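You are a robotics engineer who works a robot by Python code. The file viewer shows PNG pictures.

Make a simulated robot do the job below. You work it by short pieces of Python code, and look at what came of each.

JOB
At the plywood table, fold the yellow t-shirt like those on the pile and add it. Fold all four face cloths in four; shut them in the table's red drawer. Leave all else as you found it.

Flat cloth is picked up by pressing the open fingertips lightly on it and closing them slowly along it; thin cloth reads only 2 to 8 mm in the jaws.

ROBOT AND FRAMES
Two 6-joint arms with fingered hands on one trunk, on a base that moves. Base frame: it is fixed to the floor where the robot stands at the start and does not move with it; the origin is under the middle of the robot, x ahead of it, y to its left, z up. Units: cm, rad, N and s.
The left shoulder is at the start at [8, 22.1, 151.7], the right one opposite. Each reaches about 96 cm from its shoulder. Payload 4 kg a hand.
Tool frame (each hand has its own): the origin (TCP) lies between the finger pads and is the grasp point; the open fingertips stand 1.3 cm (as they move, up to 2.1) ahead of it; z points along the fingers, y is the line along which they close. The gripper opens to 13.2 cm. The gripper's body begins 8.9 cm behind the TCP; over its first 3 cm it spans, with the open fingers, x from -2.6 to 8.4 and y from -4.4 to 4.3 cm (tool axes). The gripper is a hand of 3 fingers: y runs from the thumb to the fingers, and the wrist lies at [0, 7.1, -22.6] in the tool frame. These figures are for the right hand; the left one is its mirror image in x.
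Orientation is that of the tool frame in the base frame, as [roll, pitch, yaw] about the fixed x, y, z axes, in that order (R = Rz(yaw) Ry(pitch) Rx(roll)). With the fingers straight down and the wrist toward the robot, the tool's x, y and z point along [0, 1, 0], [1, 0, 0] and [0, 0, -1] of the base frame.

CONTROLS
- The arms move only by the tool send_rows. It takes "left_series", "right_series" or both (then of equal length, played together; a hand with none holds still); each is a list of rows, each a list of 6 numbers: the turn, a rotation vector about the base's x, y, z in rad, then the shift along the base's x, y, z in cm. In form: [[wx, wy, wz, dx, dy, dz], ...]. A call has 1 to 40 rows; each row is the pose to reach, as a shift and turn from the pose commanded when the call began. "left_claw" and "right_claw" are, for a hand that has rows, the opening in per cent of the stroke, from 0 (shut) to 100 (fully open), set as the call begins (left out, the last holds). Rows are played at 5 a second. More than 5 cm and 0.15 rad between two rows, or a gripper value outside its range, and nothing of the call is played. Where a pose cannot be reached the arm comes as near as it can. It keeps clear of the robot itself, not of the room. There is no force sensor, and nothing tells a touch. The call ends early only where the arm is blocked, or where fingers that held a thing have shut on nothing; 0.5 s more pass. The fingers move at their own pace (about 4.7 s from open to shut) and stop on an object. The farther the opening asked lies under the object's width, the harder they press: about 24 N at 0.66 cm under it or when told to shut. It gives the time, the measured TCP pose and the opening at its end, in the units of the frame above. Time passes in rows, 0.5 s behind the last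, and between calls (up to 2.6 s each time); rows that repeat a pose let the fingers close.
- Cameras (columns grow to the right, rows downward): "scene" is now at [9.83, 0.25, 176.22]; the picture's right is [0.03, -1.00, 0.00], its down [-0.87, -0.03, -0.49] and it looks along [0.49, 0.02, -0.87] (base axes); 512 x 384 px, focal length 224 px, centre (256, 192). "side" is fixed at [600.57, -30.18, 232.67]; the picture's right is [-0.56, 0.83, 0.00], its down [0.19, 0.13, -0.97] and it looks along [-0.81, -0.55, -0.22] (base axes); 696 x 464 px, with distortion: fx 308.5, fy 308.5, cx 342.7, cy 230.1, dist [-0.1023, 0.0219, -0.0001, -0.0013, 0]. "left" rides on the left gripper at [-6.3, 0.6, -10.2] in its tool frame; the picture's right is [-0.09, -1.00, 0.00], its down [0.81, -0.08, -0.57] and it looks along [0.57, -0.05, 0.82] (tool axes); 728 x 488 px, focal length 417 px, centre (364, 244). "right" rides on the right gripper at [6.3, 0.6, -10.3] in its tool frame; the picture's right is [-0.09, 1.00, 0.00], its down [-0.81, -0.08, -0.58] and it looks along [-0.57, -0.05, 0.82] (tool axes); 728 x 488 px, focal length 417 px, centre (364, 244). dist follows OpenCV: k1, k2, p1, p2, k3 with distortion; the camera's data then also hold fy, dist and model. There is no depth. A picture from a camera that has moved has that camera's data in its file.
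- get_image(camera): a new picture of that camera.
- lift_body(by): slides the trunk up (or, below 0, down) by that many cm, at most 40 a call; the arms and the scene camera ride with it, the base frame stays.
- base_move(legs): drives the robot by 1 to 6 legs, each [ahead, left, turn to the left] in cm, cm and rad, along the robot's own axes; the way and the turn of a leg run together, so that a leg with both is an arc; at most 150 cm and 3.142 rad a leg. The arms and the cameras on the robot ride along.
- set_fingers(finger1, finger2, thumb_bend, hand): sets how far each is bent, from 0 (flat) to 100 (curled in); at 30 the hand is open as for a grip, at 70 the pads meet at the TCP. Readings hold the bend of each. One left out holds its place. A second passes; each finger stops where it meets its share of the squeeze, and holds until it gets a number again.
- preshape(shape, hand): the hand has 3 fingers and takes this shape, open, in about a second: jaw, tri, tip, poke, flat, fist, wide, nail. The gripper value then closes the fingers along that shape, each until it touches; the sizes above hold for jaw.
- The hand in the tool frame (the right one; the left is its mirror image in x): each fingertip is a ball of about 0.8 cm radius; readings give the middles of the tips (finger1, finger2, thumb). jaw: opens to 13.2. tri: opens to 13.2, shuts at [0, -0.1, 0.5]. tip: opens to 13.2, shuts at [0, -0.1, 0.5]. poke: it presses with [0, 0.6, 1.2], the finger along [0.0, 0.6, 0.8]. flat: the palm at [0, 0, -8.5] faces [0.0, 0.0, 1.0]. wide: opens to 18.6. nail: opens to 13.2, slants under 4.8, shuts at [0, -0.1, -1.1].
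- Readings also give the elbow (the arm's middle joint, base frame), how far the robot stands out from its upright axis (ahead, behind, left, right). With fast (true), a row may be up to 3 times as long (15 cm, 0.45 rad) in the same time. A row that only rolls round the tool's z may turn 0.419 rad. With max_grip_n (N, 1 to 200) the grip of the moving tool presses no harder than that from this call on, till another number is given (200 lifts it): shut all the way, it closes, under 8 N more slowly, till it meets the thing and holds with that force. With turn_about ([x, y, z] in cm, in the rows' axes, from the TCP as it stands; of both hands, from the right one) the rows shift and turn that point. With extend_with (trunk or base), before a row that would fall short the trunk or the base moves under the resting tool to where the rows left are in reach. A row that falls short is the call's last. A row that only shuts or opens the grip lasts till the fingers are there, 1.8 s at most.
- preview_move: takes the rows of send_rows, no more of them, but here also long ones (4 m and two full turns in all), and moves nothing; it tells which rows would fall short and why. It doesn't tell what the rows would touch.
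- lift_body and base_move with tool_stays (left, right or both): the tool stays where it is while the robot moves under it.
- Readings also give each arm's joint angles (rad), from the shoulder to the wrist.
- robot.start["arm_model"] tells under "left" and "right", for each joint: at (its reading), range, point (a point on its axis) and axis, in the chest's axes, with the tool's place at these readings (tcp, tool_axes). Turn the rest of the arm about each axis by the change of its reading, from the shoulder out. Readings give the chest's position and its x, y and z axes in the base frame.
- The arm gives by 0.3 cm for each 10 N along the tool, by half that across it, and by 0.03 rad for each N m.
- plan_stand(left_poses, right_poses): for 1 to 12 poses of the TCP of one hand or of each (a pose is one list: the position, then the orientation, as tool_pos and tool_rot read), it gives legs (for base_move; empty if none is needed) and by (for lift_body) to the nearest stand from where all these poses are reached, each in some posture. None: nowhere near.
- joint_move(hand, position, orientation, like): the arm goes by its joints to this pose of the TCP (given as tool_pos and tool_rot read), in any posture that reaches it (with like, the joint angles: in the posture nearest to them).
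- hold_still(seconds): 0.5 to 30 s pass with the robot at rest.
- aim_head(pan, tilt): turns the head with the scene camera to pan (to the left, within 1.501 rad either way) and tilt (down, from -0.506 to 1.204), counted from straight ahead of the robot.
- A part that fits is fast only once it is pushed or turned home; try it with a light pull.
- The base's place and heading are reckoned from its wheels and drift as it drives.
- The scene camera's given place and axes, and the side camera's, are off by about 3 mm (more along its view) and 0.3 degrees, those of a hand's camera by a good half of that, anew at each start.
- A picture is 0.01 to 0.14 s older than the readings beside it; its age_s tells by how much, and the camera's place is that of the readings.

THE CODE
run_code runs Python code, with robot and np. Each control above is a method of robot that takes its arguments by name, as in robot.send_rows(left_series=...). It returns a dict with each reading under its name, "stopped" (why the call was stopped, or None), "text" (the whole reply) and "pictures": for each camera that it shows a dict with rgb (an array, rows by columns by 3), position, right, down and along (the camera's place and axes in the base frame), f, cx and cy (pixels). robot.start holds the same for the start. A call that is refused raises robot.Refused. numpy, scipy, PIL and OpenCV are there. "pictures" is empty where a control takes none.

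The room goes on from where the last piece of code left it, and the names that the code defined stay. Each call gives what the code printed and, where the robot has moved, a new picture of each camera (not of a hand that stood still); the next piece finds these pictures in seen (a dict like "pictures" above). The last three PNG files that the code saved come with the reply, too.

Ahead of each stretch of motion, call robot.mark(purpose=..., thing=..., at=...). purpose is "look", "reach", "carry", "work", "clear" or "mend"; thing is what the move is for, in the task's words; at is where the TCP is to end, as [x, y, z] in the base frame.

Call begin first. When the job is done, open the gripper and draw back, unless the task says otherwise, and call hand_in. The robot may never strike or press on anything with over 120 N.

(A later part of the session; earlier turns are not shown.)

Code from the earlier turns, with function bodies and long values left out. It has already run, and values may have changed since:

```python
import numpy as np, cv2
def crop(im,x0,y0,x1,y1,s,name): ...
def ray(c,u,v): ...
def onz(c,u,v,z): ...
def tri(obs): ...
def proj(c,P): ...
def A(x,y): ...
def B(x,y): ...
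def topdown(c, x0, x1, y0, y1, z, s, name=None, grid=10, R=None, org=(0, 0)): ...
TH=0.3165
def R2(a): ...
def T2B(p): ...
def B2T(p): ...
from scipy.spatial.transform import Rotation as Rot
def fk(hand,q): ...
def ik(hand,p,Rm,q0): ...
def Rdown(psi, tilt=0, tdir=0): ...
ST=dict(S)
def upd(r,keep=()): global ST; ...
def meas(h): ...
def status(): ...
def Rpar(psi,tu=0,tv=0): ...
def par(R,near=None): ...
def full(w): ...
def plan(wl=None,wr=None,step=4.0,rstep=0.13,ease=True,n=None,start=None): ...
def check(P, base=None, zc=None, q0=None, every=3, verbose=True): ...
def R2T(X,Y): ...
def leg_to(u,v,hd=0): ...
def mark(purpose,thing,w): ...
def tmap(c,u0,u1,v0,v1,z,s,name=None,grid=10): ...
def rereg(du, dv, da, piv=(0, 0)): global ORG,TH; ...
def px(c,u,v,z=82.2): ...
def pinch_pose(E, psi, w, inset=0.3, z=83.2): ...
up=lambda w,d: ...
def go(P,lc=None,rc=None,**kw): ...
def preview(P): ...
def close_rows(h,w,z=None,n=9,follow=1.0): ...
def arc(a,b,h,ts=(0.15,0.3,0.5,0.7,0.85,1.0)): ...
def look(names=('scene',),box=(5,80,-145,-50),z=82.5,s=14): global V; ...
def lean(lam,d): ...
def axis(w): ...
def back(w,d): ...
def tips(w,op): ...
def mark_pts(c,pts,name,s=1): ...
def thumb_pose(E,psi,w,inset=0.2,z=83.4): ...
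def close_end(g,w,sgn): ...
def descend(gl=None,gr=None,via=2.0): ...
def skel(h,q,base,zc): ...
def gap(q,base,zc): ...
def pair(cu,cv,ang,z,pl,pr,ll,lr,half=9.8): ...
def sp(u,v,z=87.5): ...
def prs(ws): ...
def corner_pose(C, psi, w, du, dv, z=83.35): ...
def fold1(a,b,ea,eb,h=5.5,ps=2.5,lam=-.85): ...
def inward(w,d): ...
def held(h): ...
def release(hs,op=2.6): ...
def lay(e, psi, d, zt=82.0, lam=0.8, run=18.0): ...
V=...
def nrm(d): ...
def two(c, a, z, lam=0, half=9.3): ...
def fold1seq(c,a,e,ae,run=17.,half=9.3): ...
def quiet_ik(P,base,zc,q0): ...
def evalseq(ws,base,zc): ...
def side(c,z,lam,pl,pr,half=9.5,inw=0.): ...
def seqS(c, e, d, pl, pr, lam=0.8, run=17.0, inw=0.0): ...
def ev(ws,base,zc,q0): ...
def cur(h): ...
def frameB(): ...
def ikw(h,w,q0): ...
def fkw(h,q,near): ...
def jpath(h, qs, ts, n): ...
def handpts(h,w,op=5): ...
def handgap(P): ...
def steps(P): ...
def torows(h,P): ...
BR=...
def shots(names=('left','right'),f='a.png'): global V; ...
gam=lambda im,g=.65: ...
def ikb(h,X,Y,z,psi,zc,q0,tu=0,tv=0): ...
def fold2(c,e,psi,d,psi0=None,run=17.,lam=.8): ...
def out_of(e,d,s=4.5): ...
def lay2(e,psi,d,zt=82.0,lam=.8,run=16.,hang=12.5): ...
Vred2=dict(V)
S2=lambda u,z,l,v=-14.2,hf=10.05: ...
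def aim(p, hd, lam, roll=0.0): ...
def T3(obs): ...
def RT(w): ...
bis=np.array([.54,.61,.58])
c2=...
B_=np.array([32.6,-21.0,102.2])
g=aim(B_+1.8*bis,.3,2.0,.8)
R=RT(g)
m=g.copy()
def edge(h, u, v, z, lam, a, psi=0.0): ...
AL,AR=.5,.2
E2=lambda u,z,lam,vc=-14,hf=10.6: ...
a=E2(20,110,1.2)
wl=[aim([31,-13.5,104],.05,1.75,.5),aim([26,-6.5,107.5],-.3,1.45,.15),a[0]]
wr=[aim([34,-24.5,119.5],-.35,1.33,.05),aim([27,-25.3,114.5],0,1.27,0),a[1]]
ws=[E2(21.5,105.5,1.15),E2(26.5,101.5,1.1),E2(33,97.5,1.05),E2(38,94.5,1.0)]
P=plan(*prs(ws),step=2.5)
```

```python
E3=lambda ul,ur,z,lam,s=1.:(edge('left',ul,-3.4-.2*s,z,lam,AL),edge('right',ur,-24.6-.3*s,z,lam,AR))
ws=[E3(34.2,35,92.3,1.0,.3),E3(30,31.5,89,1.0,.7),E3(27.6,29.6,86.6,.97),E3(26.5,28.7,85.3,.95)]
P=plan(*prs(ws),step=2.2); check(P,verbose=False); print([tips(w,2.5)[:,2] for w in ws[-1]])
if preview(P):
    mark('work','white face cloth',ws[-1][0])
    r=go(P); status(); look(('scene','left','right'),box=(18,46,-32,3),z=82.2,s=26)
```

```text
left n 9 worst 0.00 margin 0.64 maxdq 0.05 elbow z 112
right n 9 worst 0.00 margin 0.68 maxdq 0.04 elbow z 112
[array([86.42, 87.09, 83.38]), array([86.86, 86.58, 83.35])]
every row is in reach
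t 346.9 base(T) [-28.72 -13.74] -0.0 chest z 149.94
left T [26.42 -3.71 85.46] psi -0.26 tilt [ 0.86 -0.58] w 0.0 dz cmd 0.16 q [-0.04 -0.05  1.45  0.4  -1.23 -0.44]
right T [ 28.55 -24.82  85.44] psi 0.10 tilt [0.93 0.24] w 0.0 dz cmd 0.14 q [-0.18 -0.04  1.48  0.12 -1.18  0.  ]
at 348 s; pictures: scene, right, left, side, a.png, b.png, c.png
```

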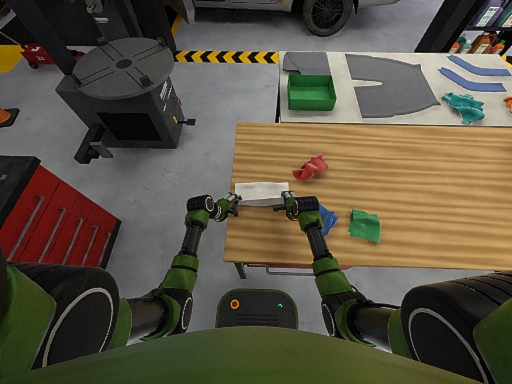

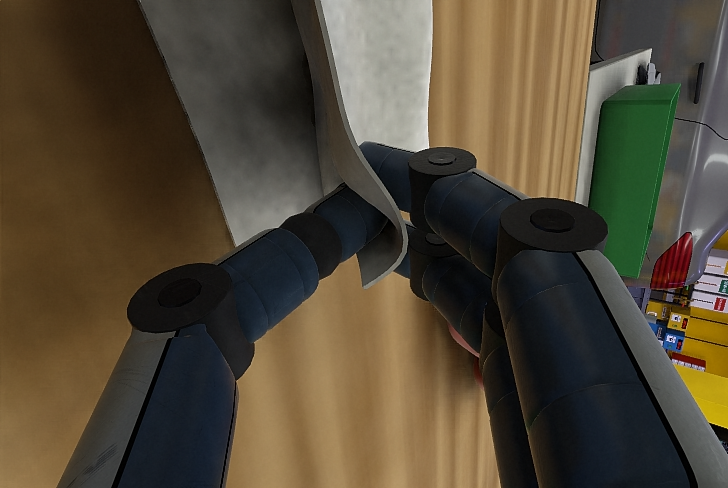

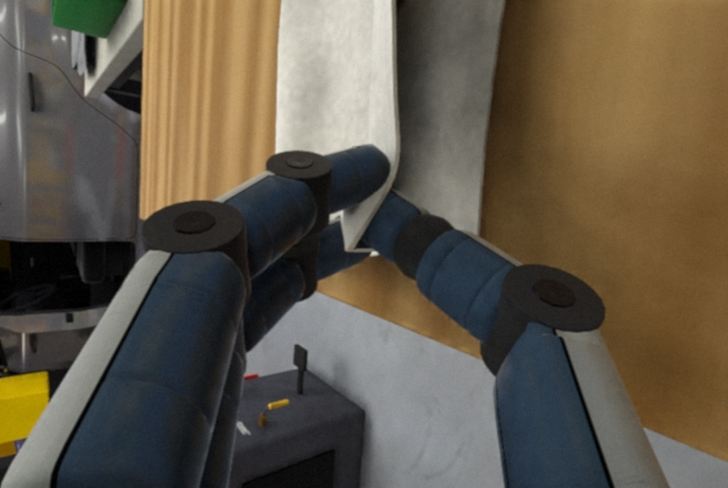

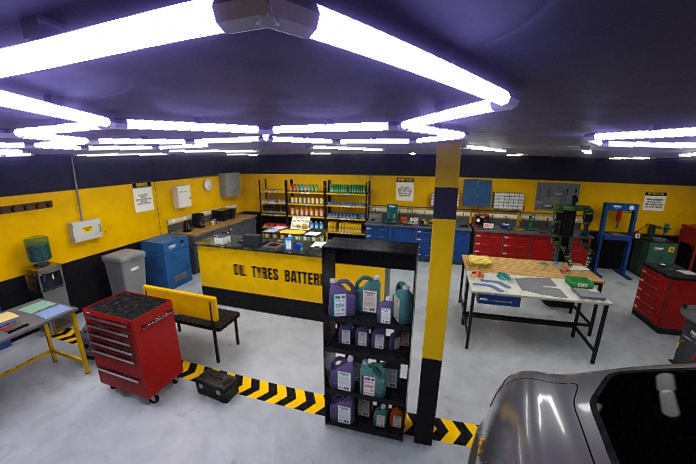

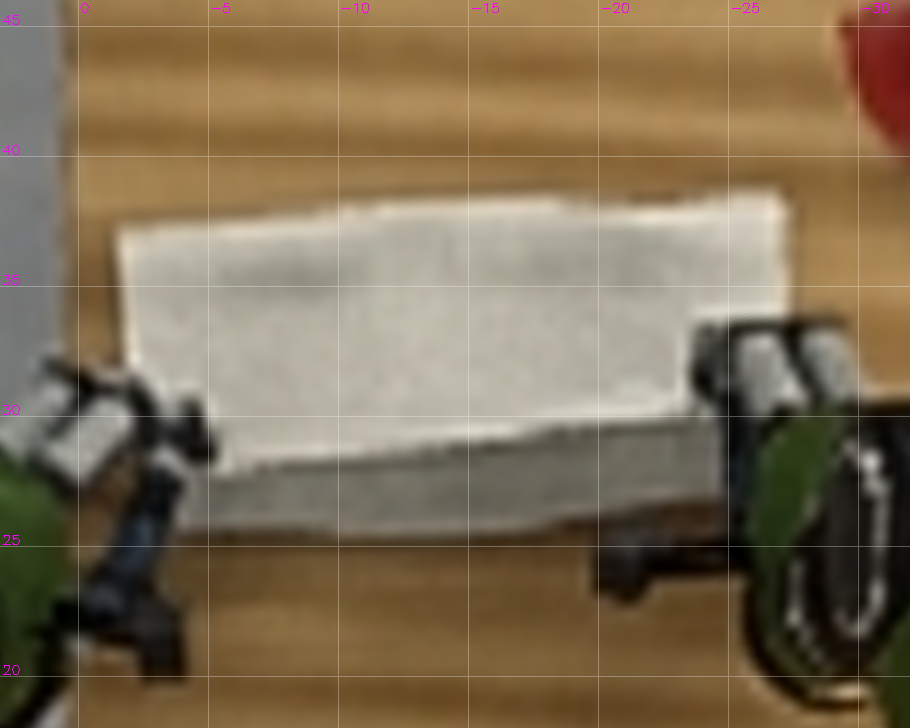

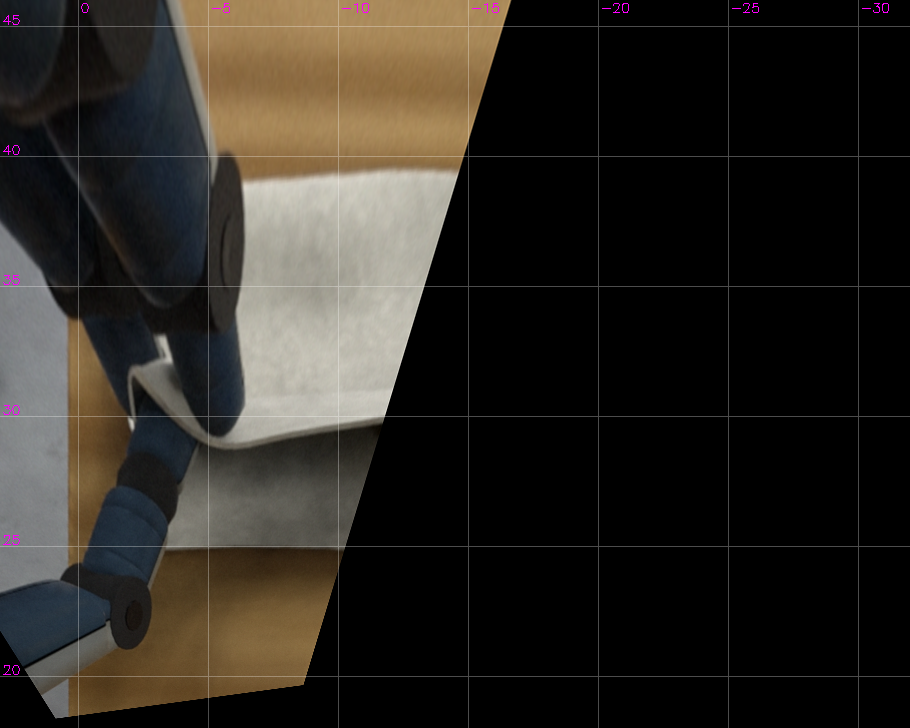

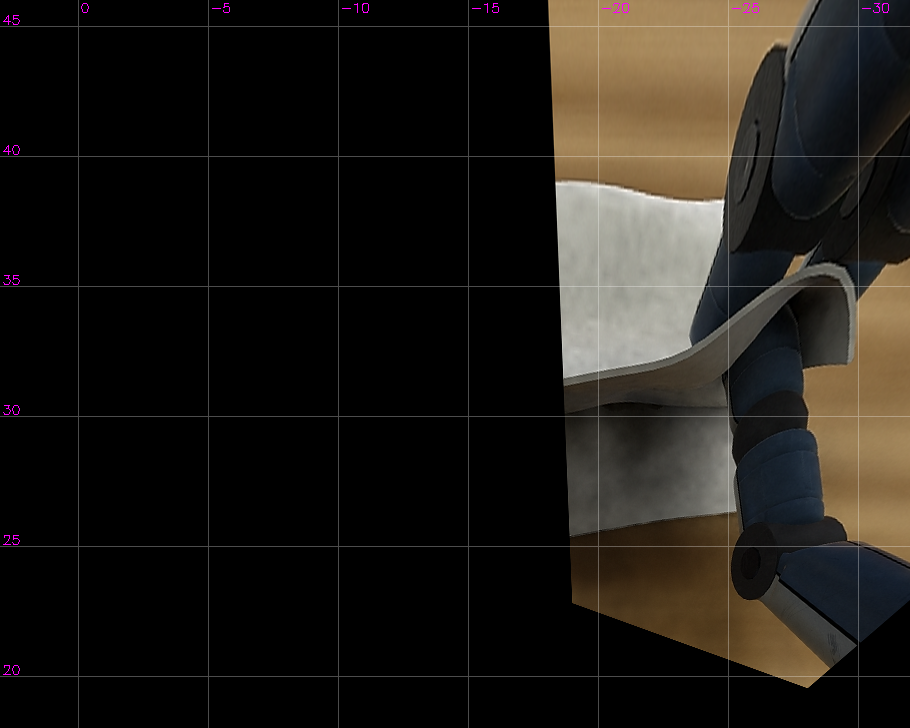

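```python
def slide_out(w,s=3.8):
    z=RT(w)[:,2]; d=-z[:2]/np.linalg.norm(z[:2]); a=w.copy(); a[:2]+=s*d; b=w.copy(); b[:2]+=(s+1.5)*d; b[2]+=4; return [a,b]
wl=slide_out(cur('left'))+[[27,-7,93,.7,.45,-.2],[31,-13.6,91,1.62,0,0]]
wr=slide_out(cur('right'))+[[27,-33,96,-.7,.6,.1],[35,-41,101,-1.3,.25,0]]
P=plan(wl,wr,step=3.4,rstep=.135); o=check(P,every=4); print(handgap(P).min())
check(plan([[31.3,-14.4,83.3,1.64,0,0]],None,start={'left':P['left'][-1]}),q0=o,verbose=False)
if preview(P):
    mark('clear','white face cloth',wl[-1])
    release(['left','right'],2.2)
    r=go({h:A[:4] for h,A in P.items()}) if False else None
    r=go(P); look(('left',),box=(18,46,-32,3),z=82.3,s=26)
```

```text
l 0 [25.58 -2.98 85.3  -0.26  0.86 -0.58] [-0.01 -0.07  1.46  0.4  -1.23 -0.46] e 0.00 m 0.78
l 4 [22.88 -1.6  91.27 -0.11  0.8  -0.51] [ 0.02 -0.14  1.74  0.41 -1.52 -0.28] e 0.00 m 0.49
l 8 [25.23 -4.59 92.69  0.34  0.61 -0.32] [-0.08  0.02  1.67  0.53 -1.73  0.33] e 0.00 m 0.28
l 12 [27.49 -7.72 92.98  0.8   0.4  -0.17] [-0.16  0.17  1.53  0.67 -1.71  0.91] e 0.00 m 0.30
l 16 [ 29.56 -11.03  92.32   1.27   0.18  -0.06] [-0.23  0.31  1.34  0.71 -1.54  1.45] e 0.00 m 0.47
l 20 [ 31.   -13.6   91.     1.62  -0.    -0.  ] [-0.28  0.43  1.13  0.67 -1.36  1.82] e 0.00 m 0.65
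left n 21 worst 0.00 margin 0.26 maxdq 0.15 elbow z 112
r 0 [ 27.62 -25.17  85.3    0.1    0.94   0.23] [-0.18 -0.06  1.49  0.12 -1.17 -0.  ] e 0.00 m 0.83
r 4 [ 23.99 -27.65  92.22  -0.03   0.88   0.21] [-0.1  -0.16  1.82  0.2  -1.45  0.05] e 0.00 m 0.55
r 8 [ 25.5  -30.56  94.44  -0.42   0.73   0.15] [ 0.02 -0.05  1.81  0.4  -1.7   0.31] e 0.00 m 0.31
r 12 [ 27.59 -33.83  96.63  -0.78   0.56   0.09] [ 0.12  0.08  1.74  0.57 -1.84  0.65] e 0.00 m 0.16
r 16 [ 31.34 -37.79  99.25  -1.09   0.39   0.04] [ 0.19  0.27  1.6   0.67 -1.91  0.99] e 0.00 m 0.10
r 20 [ 35.   -41.   101.    -1.3    0.25   0.  ] [ 0.23  0.44  1.41  0.7  -1.9   1.2 ] e 0.00 m 0.10
right n 21 worst 0.00 margin 0.09 maxdq 0.13 elbow z 112
17.769339855092888
left n 4 worst 0.00 margin 0.69 maxdq 0.14 elbow z 118
every row is in reach
open [2.24, 2.27]
at 354 s; pictures: scene, right, left, side, a.png
```

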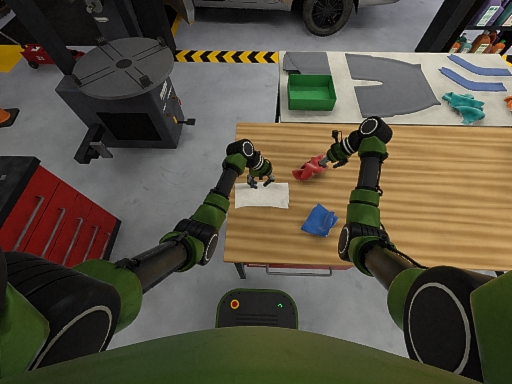

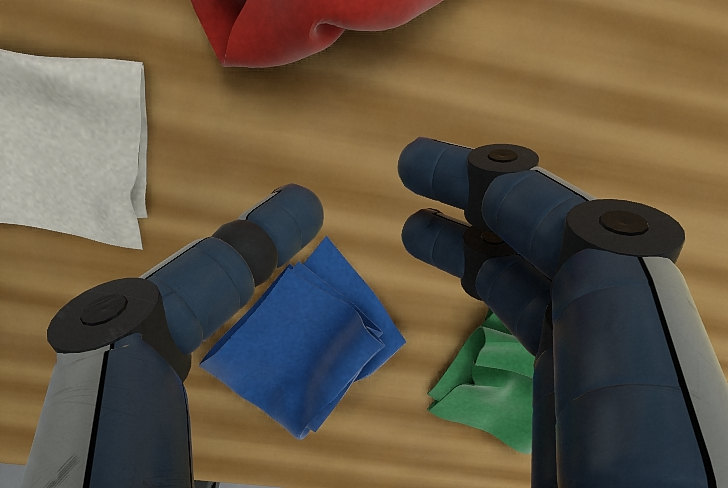

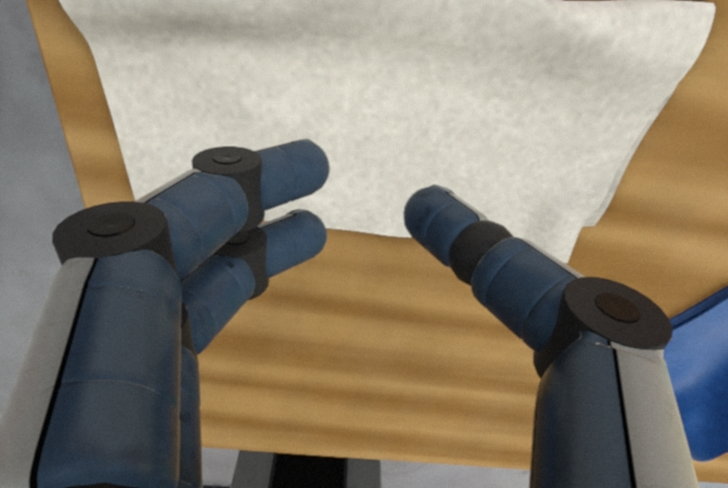

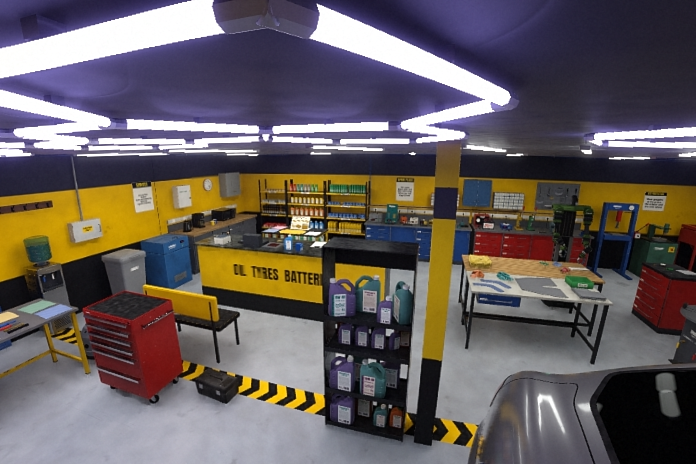

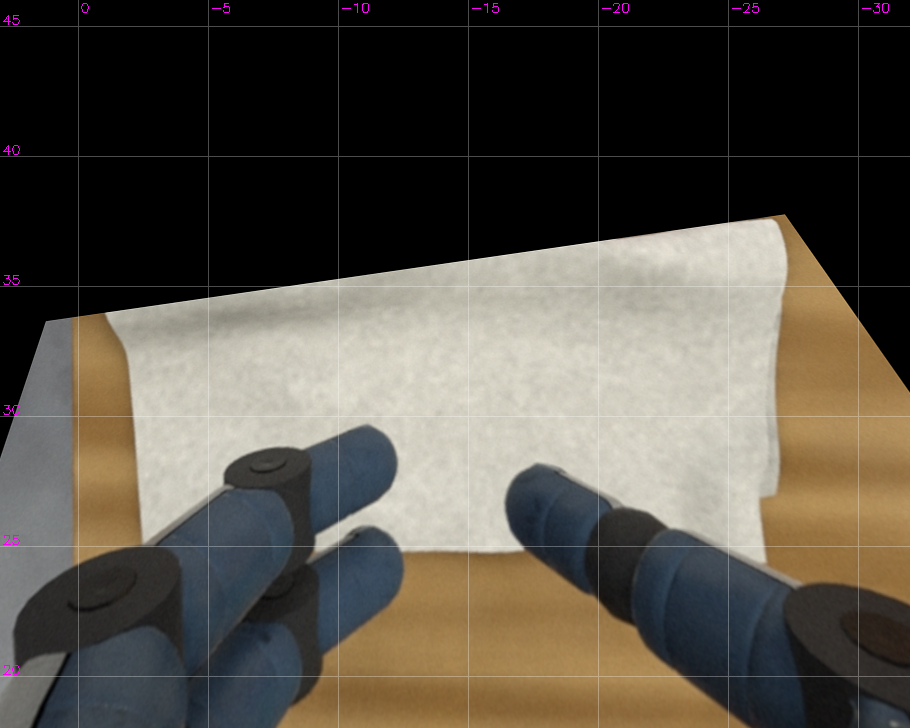

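```python
V['right']=robot.get_image(camera='right')['pictures']['right']; cBlue=V['right']
tmap(V['right'],2,40,-66,-22,82.4,24,'b.png',2)
g=np.array([30.7,-14.45,83.3,1.61,0,0])
P=plan([up(g,4.5),up(g,1.8),up(g,.5)],None,step=1.6); P={'left':np.vstack([P['left'],g])}
if preview(P):
    mark('reach','white face cloth',g)
    r=go(P,lc=6.2/.132); status()
    mark('work','white face cloth',g)
    r=go({'left':np.array([g])},lc=0); print(held('left'))
    if held('left').min()>1.2: r=go({'left':np.array([g])}); print(held('left'))
```

```text
every row is in reach
t 356.5 base(T) [-28.72 -13.74] 0.002 chest z 149.95
left T [ 30.74 -14.45  83.58] psi 1.61 tilt [-0.  0.] w 6.18 dz cmd 0.28 q [-0.3   0.5   0.81  0.72 -1.15  1.66]
right T [ 34.94 -40.99 101.17] psi -1.30 tilt [0.25 0.  ] w 2.27 dz cmd 0.17 q [ 0.23  0.43  1.44  0.71 -1.92  1.21]
[0.47 0.31]
at 360 s; pictures: scene, left, side, b.png
```

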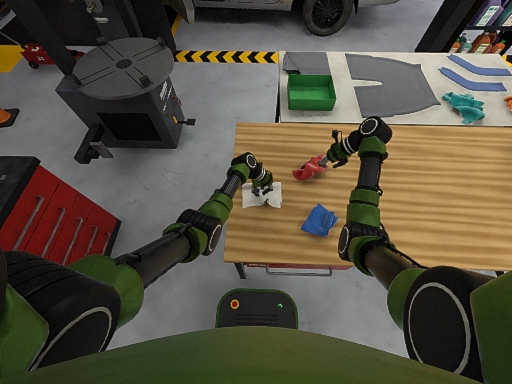

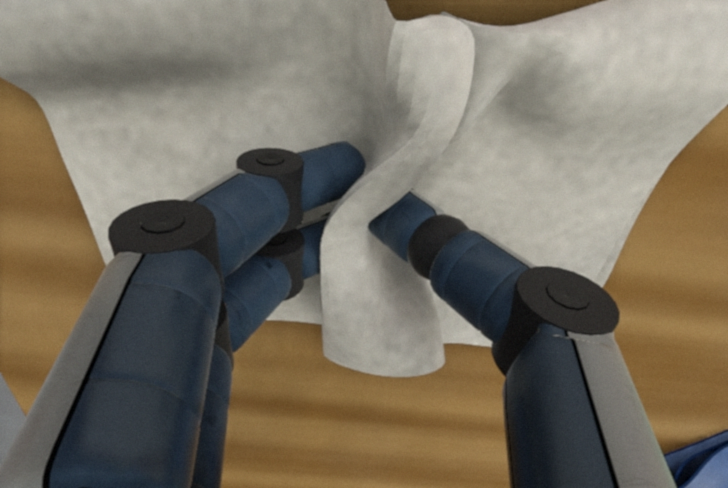

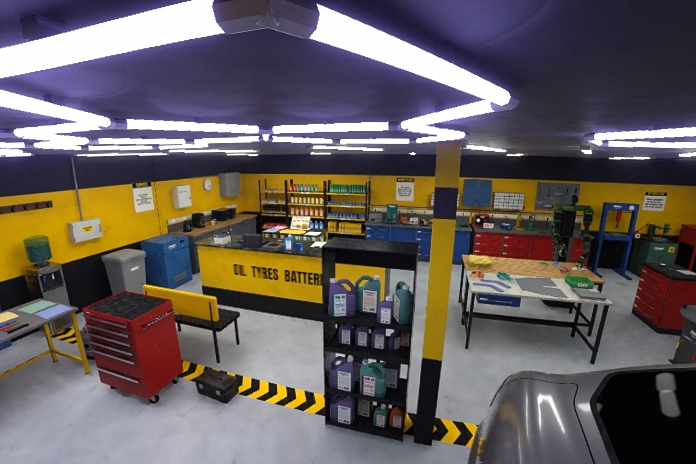

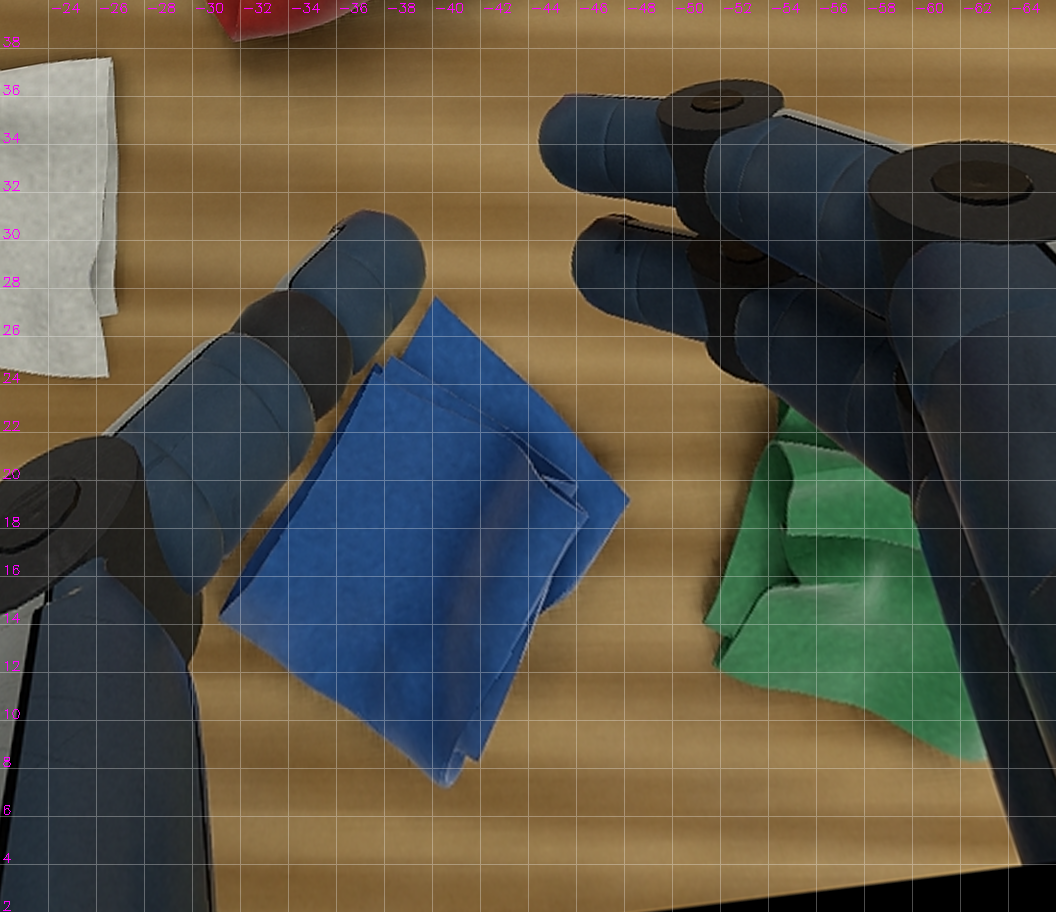

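```python
d=1.85
ws=lay2((10.5,-7.5),d,d,run=15.5); e=ws[-1]
wl=[up(g,4.2),[27,-18,94.5,1.7,.03,-.2],[20,-23,97,1.82,.15,-.6]]+ws
P=plan(wl,None,step=3.0); Pf=plan(wl+out_of(e,d),None,step=3); check(Pf,every=4)
print(handgap({'left':P['left'],'right':np.array([cur('right')]*len(P['left']))}).min())
if preview(Pf):
    mark('work','white face cloth',e)
    r=go(P); status(); look(('scene',),box=(0,32,-30,4),z=82.4,s=28)
```

```text
l 0 [ 30.7  -14.45  84.29   1.61   0.     0.  ] [-0.3   0.49  0.83  0.72 -1.17  1.67] e 0.00 m 0.80
l 4 [ 27.8  -17.29  93.78   1.68   0.02  -0.16] [-0.31  0.31  1.35  0.79 -1.32  1.93] e 0.00 m 0.69
l 8 [ 19.51 -22.99  96.96   1.82   0.16  -0.62] [-0.35 -0.01  1.65  1.25 -1.01  1.8 ] e 0.00 m 0.92
l 12 [ 13.48 -17.89  90.23   1.85   0.24  -0.84] [-0.18 -0.19  1.48  1.7  -1.13  1.26] e 0.00 m 0.88
l 16 [10.58 -7.77 85.01  1.85  0.22 -0.77] [ 0.16 -0.21  1.38  1.55 -1.44  1.17] e 0.00 m 0.57
l 20 [ 8.71 -1.25 88.5   1.85  0.19 -0.65] [ 0.37 -0.28  1.63  1.36 -1.62  1.33] e 0.00 m 0.39
left n 21 worst 0.00 margin 0.38 maxdq 0.19 elbow z 112
14.953750584294932
every row is in reach
t 363.8 base(T) [-28.72 -13.74] -0.0 chest z 149.94
left T [10.42 -7.47 85.09] psi 1.85 tilt [ 0.22 -0.77] w 0.0 dz cmd 0.09 q [ 0.18 -0.22  1.39  1.55 -1.45  1.18]
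right T [ 35.01 -40.96 101.16] psi -1.30 tilt [0.25 0.  ] w 2.27 dz cmd 0.16 q [ 0.23  0.43  1.43  0.7  -1.92  1.21]
at 364 s; pictures: scene, left, side, a.png
```

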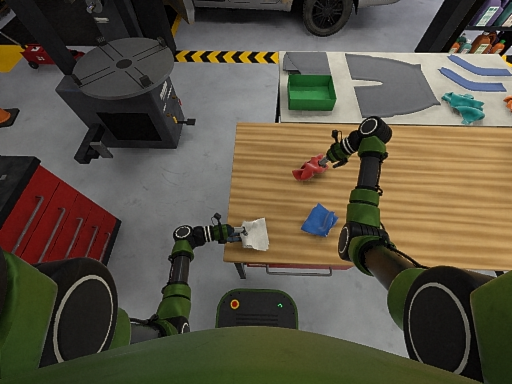

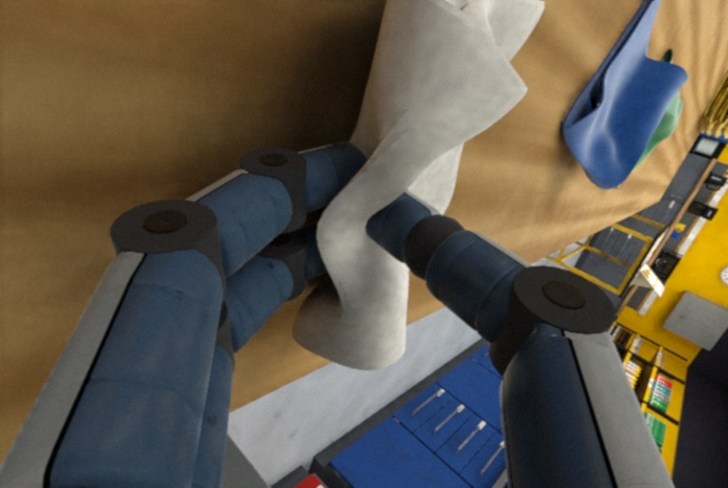

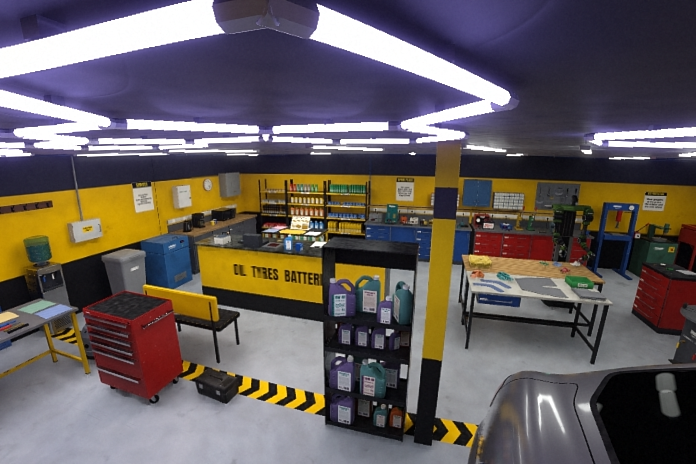

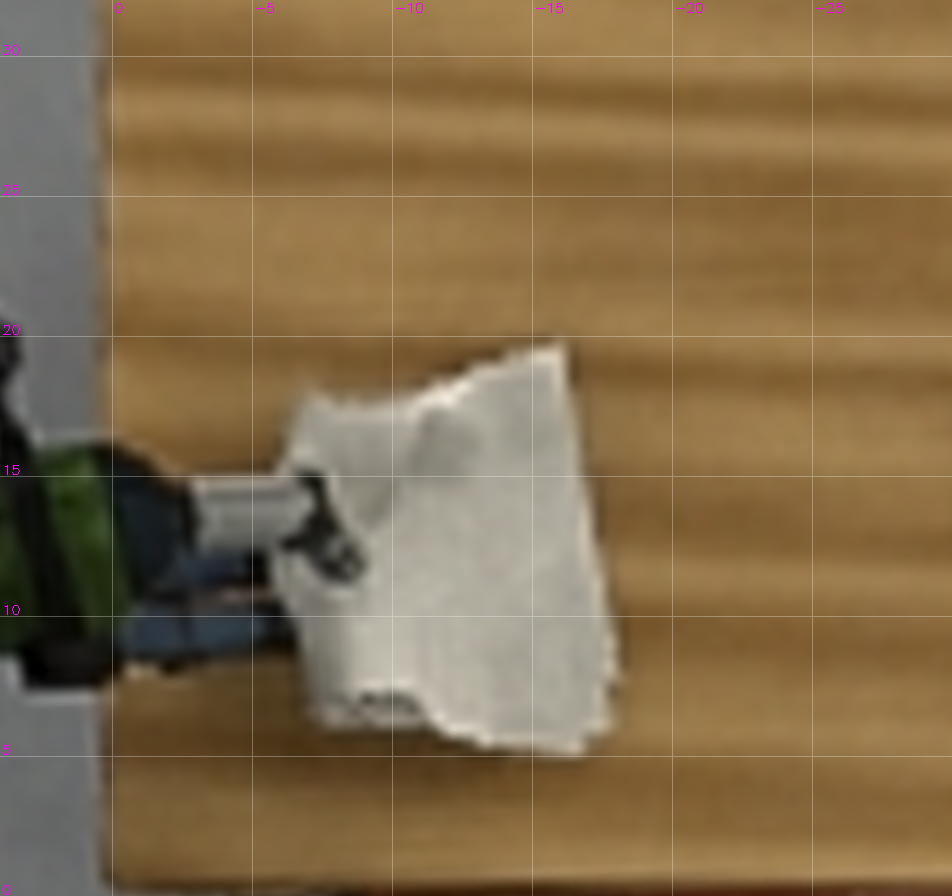

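```python
wl=out_of(e,d)+[[12,-3,94,1.7,.25,-.35],[16,-8,98,1.6,.25,-.05]]
wr=[[40,-40.5,100.5,-1.33,.3,0],[43,-40,100,-1.35,.38,0],[45,-40,99.5,-1.35,.42,0],[46,-40,99,-1.35,.45,0]]
P=plan(wl,wr,step=3.2); check(P,verbose=False)
if preview(P):
    mark('clear','white face cloth',wl[-1])
    release(['left'],2.5); r=go(P,rc=3/.132)
    shots(('right','left')); cR1=V['right']; tmap(V['left'],0,28,-28,2,82.5,30,'b.png',2); crop(gam(cR1['rgb'],.7),150,0,560,300,3,'a.png'); tmap(V['scene'],0,28,-28,2,82.5,30,'c.png',2)
```

```text
left n 11 worst 0.00 margin 0.38 maxdq 0.18 elbow z 112
right n 11 worst 0.00 margin 0.13 maxdq 0.10 elbow z 118
every row is in reach
open [2.59]
at 368 s; pictures: scene, right, left, side, b.png, a.png, c.png
```

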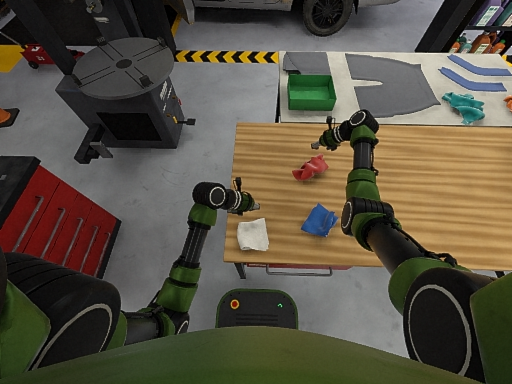

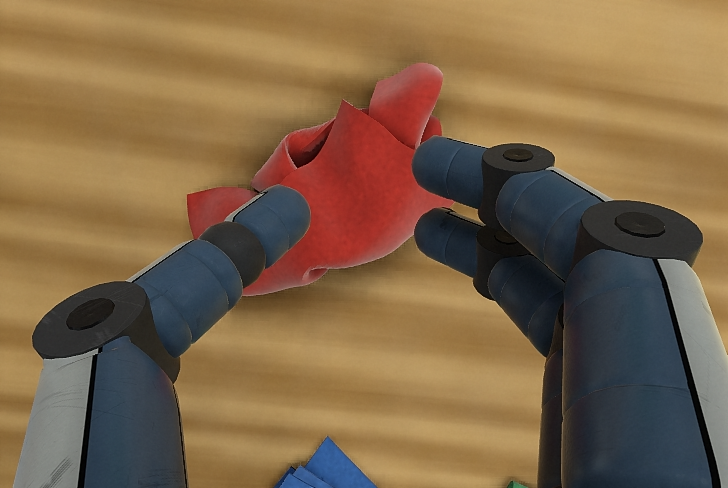

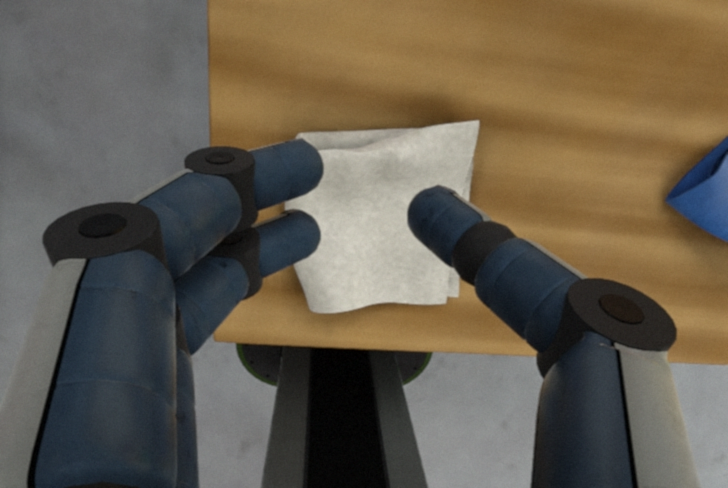

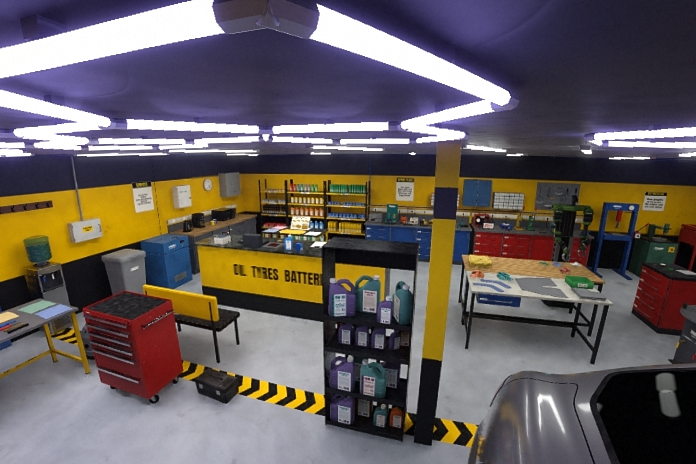

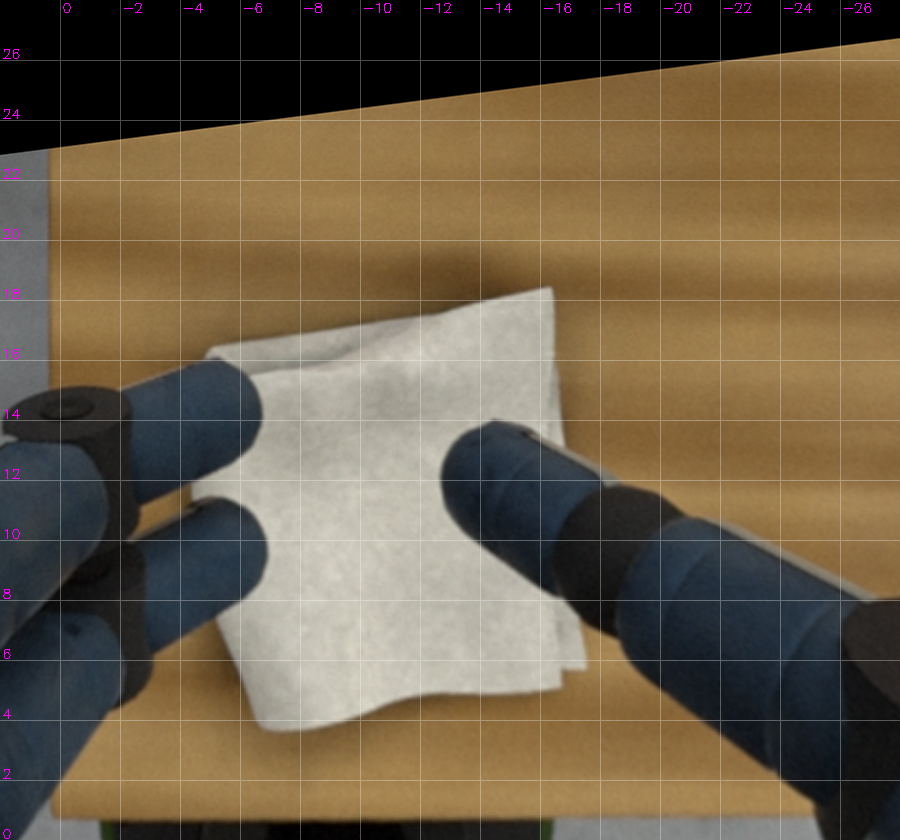

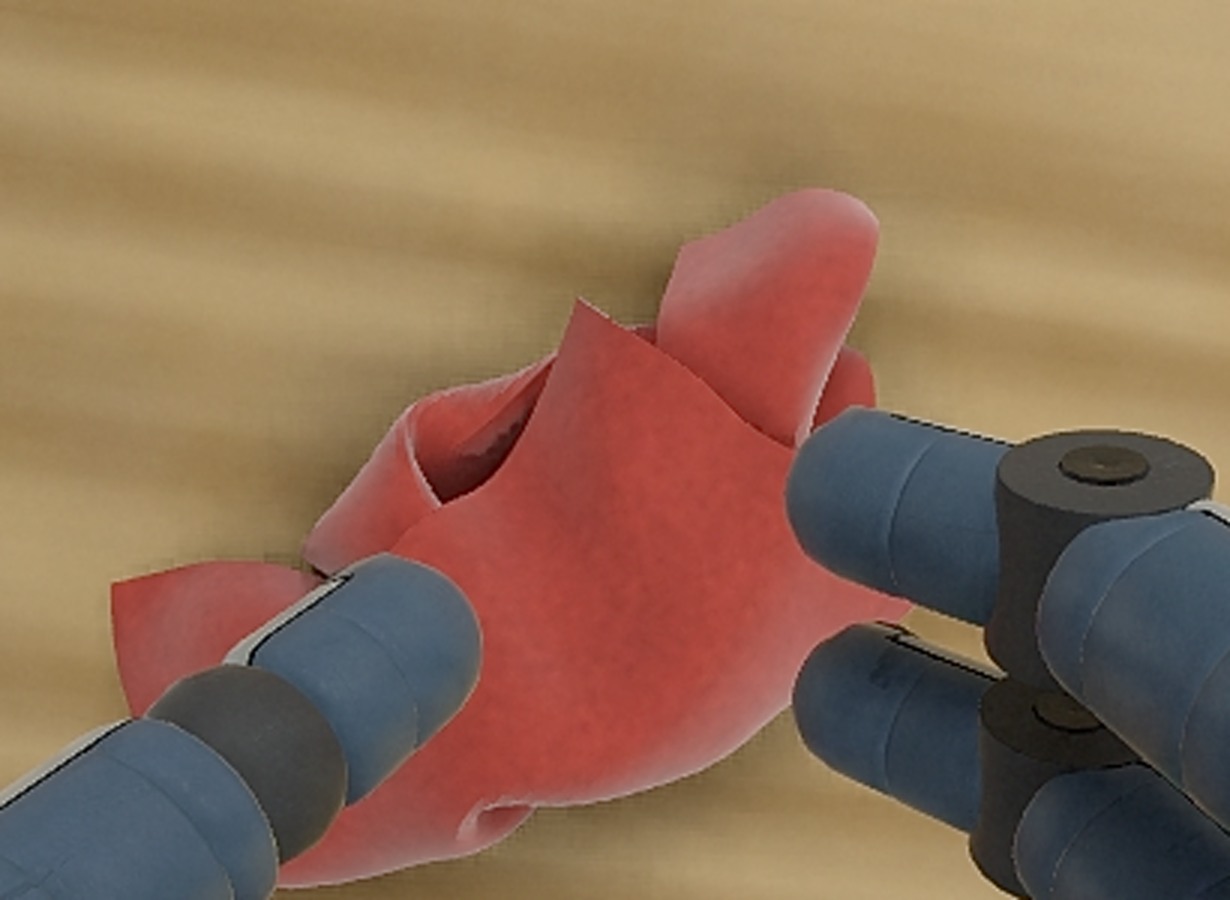

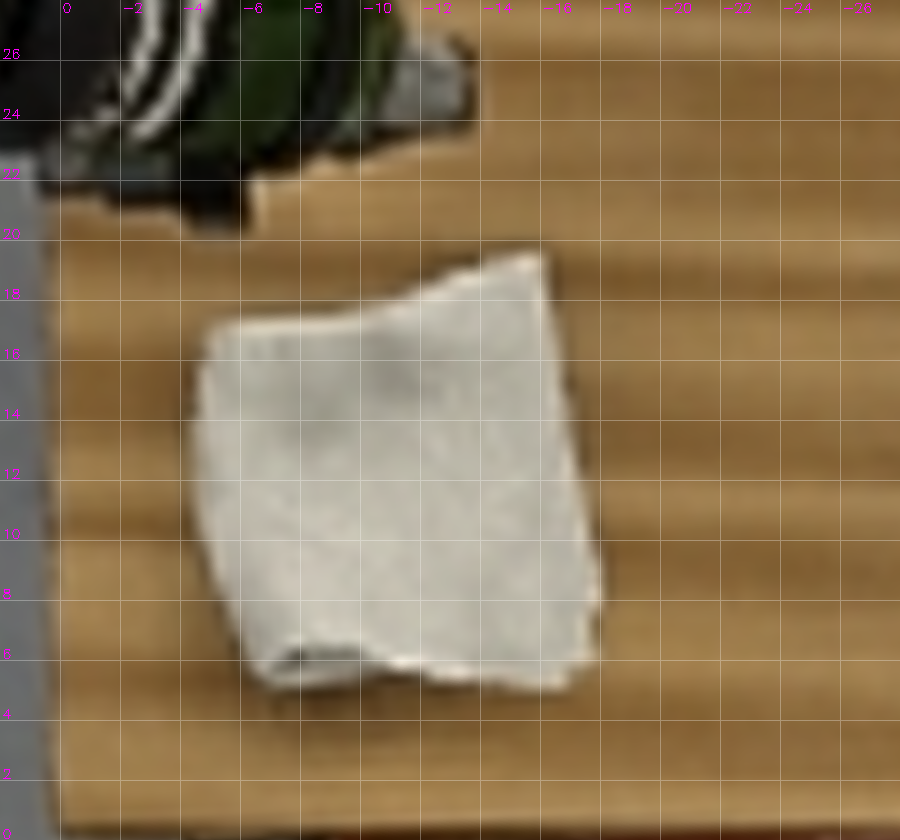

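```python
cA=Vred2['left']
crop(gam(cA['rgb'],.65),260,330,430,475,7,'a.png'); crop(gam(c2['rgb'],.7),0,0,10,10,1,'c.png') if False else None
crop(gam(cBlue['rgb'],.6),170,0,460,90,4,'b.png')
print('C1',T3([(cR1,187,194),(cA,339,344)]))
o,d=ray(cR1,343,99)
for z in (85,86,87,88,89): p=o+d*(z-o[2])/d[2]; print(B2T(p),proj(cA,p)[0].round(0),proj(V['scene'],p)[0].round(1))
crop(V['scene']['rgb'],285,148,335,188,20,'c.png')
```

```text
C1 (array([ 45.07, -28.96,  82.34]), [0.4, 0.4])
[ 51.6  -38.73  85.  ] [395. 429.] [311.2 157.8]
[ 51.43 -38.75  86.  ] [394. 438.] [311.7 156.8]
[ 51.26 -38.77  87.  ] [393. 448.] [312.2 155.8]
[ 51.09 -38.79  88.  ] [392. 457.] [312.7 154.8]
[ 50.92 -38.81  89.  ] [391. 468.] [313.2 153.7]
at 368 s; pictures: a.png, b.png, c.png
```

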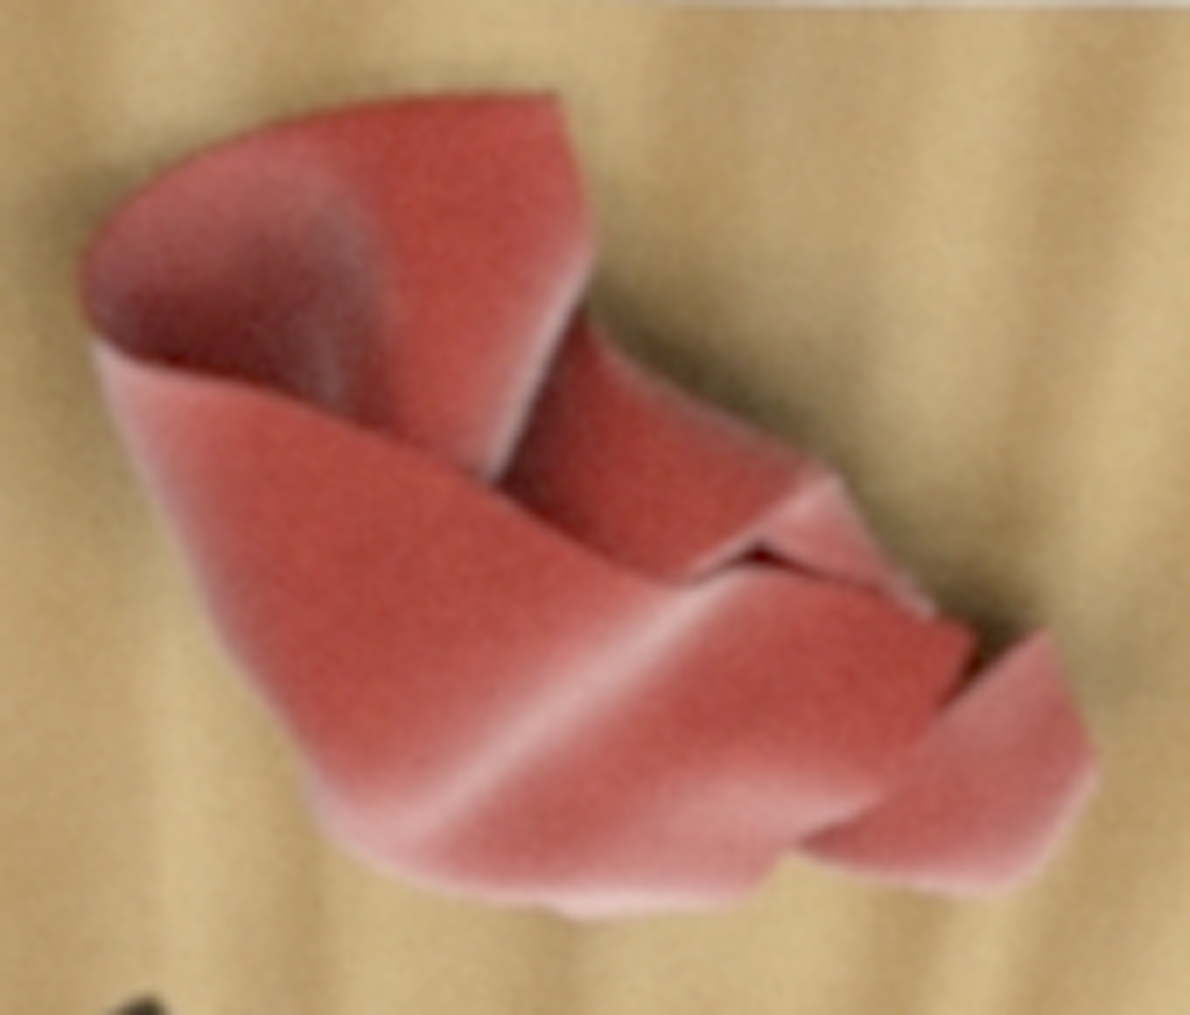

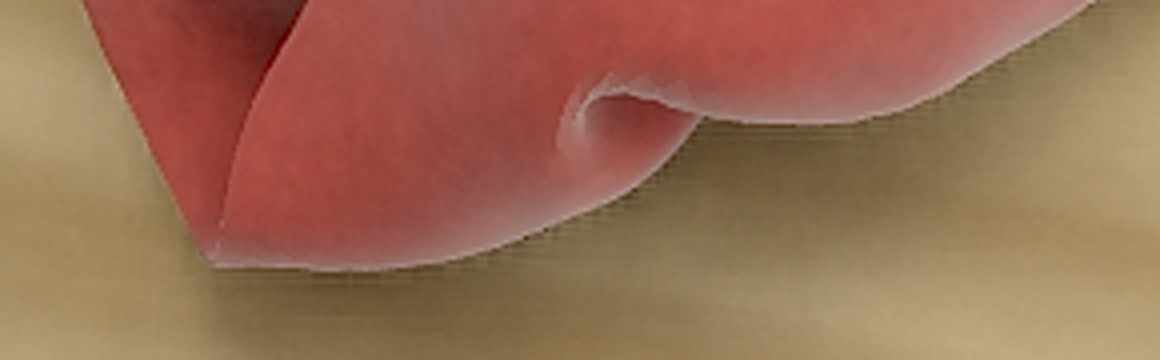

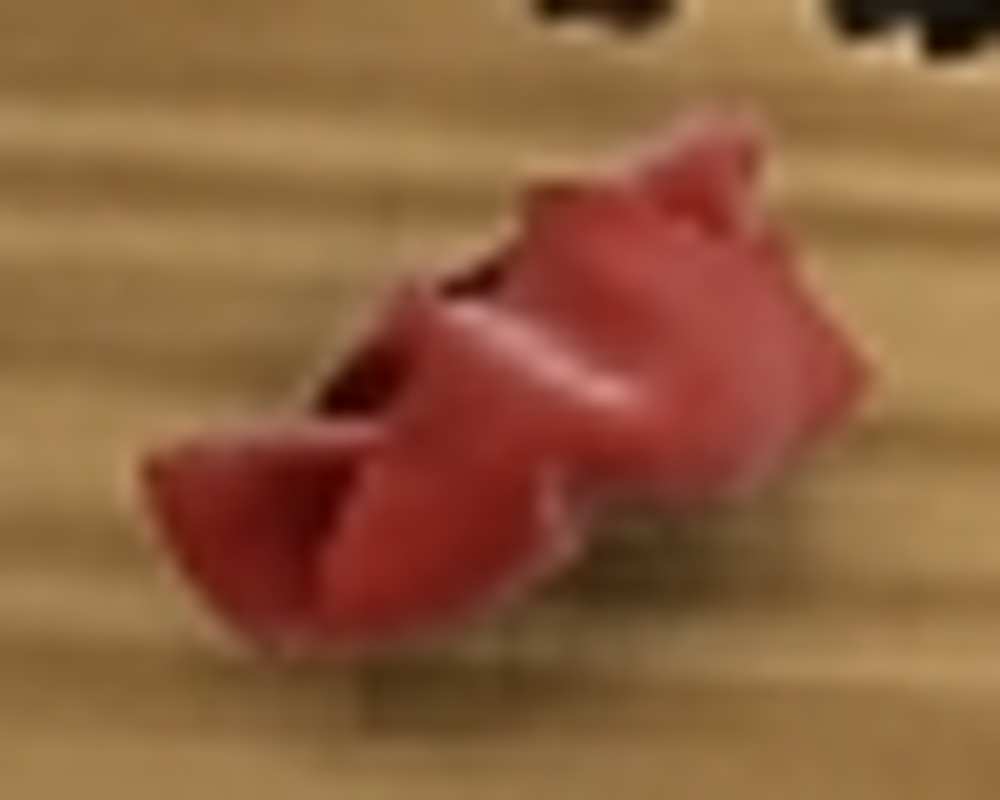

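```python
ra=lambda x,y:(150+x/3,y/3); la=lambda x,y:(260+x/7,330+y/7)
for nm,a,b in (('C2',ra(580,298),la(978,632)),('K1',ra(443,505),la(690,585)),('K2',ra(505,462),la(750,568)),('K3',ra(545,385),la(870,588)),('lowpeak',ra(410,405),la(830,470)),('C3',ra(683,245),la(1045,630)),('farloop',ra(830,188),la(1097,765)),('lowend',ra(305,555),la(590,320)),('edgeR',ra(795,445),la(790,850))):
    print(nm,T3([(cR1,*a),(cA,*b)]))
print('loopnear',T3([(cBlue,170+213/4,263/4),(cA,*la(90,330))]),T3([(cR1,243,296),(cBlue,223,66)]))
```

```text
C2 (array([ 51.96, -38.73,  83.97]), [0.2, 0.2])
K1 (array([ 47.44, -36.4 ,  84.84]), [0.22, 0.22])
K2 (array([ 48.44, -37.51,  83.8 ]), [0.17, 0.17])
K3 (array([ 50.22, -38.18,  83.64]), [0.25, 0.25])
lowpeak (array([ 49.45, -35.39,  83.56]), [0.23, 0.23])
C3 (array([ 53.45, -40.81,  82.61]), [0.09, 0.09])
farloop (array([ 54.71, -43.74,  83.2 ]), [0.05, 0.05])
lowend (array([ 45.93, -33.25,  82.67]), [0.15, 0.15])
edgeR (array([ 49.4 , -43.45,  84.88]), [0.13, 0.13])
loopnear (array([ 38.72, -32.21,  83.82]), [0.4, 0.4]) (array([ 38.42, -32.9 ,  84.27]), [0.65, 0.65])
at 368 s; pictures: none, as the robot has not moved
```

```python
C1=np.array([45.07,-28.96]); psi=-2.2; op=3.9
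def cpinch(C,psi,op,z,out=.7): return np.r_[np.array(C)+nrm(psi)*(op/2+.85-out),z,psi,0,0]
g=cpinch(C1,psi,op,83.2); print(g,tips(g,op))
BR['right']=-1.2; BR['left']=1.0
P=plan([[19,-4,108,1.0,.9,-.1]],[up(g,15)],step=3.5); o=check(P,verbose=False)
check({'right':np.array([up(g,5),g])},zc=140,q0=o)
if preview(P):
    mark('reach','red face cloth',g)
    r=go(P,rc=op/.132); r=upd(robot.lift_body(by=-10)); status()
    shots(('right',)); cR2=V['right']; tmap(cR2,34,54,-42,-22,82.3,44,'b.png',1)
```

```text
[ 43.83 -30.66  83.2   -2.2    0.     0.  ] [[ 43.16 -33.63  82.7 ]
 [ 41.22 -32.22  82.7 ]
 [ 45.48 -28.39  82.78]]
left n 10 worst 0.00 margin 0.25 maxdq 0.11 elbow z 112
right n 10 worst 0.00 margin 0.49 maxdq 0.14 elbow z 122
r 0 [ 43.83 -30.66  88.2   -2.2    0.     0.  ] [ 0.01  0.66  0.97  0.59 -1.23  2.1 ] e 0.00 m 0.77
r 1 [ 43.83 -30.66  83.2   -2.2    0.     0.  ] [ 0.01  0.69  0.76  0.63 -1.09  2.  ] e 0.00 m 0.73
right n 2 worst 0.00 margin 0.73 maxdq 0.20 elbow z 113
every row is in reach
t 372.5 base(T) [-28.71 -13.74] -0.0 chest z 139.98
left T [19.   -3.96 98.18] psi 1.00 tilt [ 0.89 -0.1 ] w 2.57 dz cmd 0.00 q [-0.17 -0.3   2.33  0.59 -1.47  0.99]
right T [ 43.85 -30.62  88.38] psi -2.20 tilt [0. 0.] w 3.86 dz cmd 0.00 q [ 0.01  0.64  1.01  0.58 -1.25  2.12]
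at 373 s; pictures: scene, right, left, side, a.png, b.png
```

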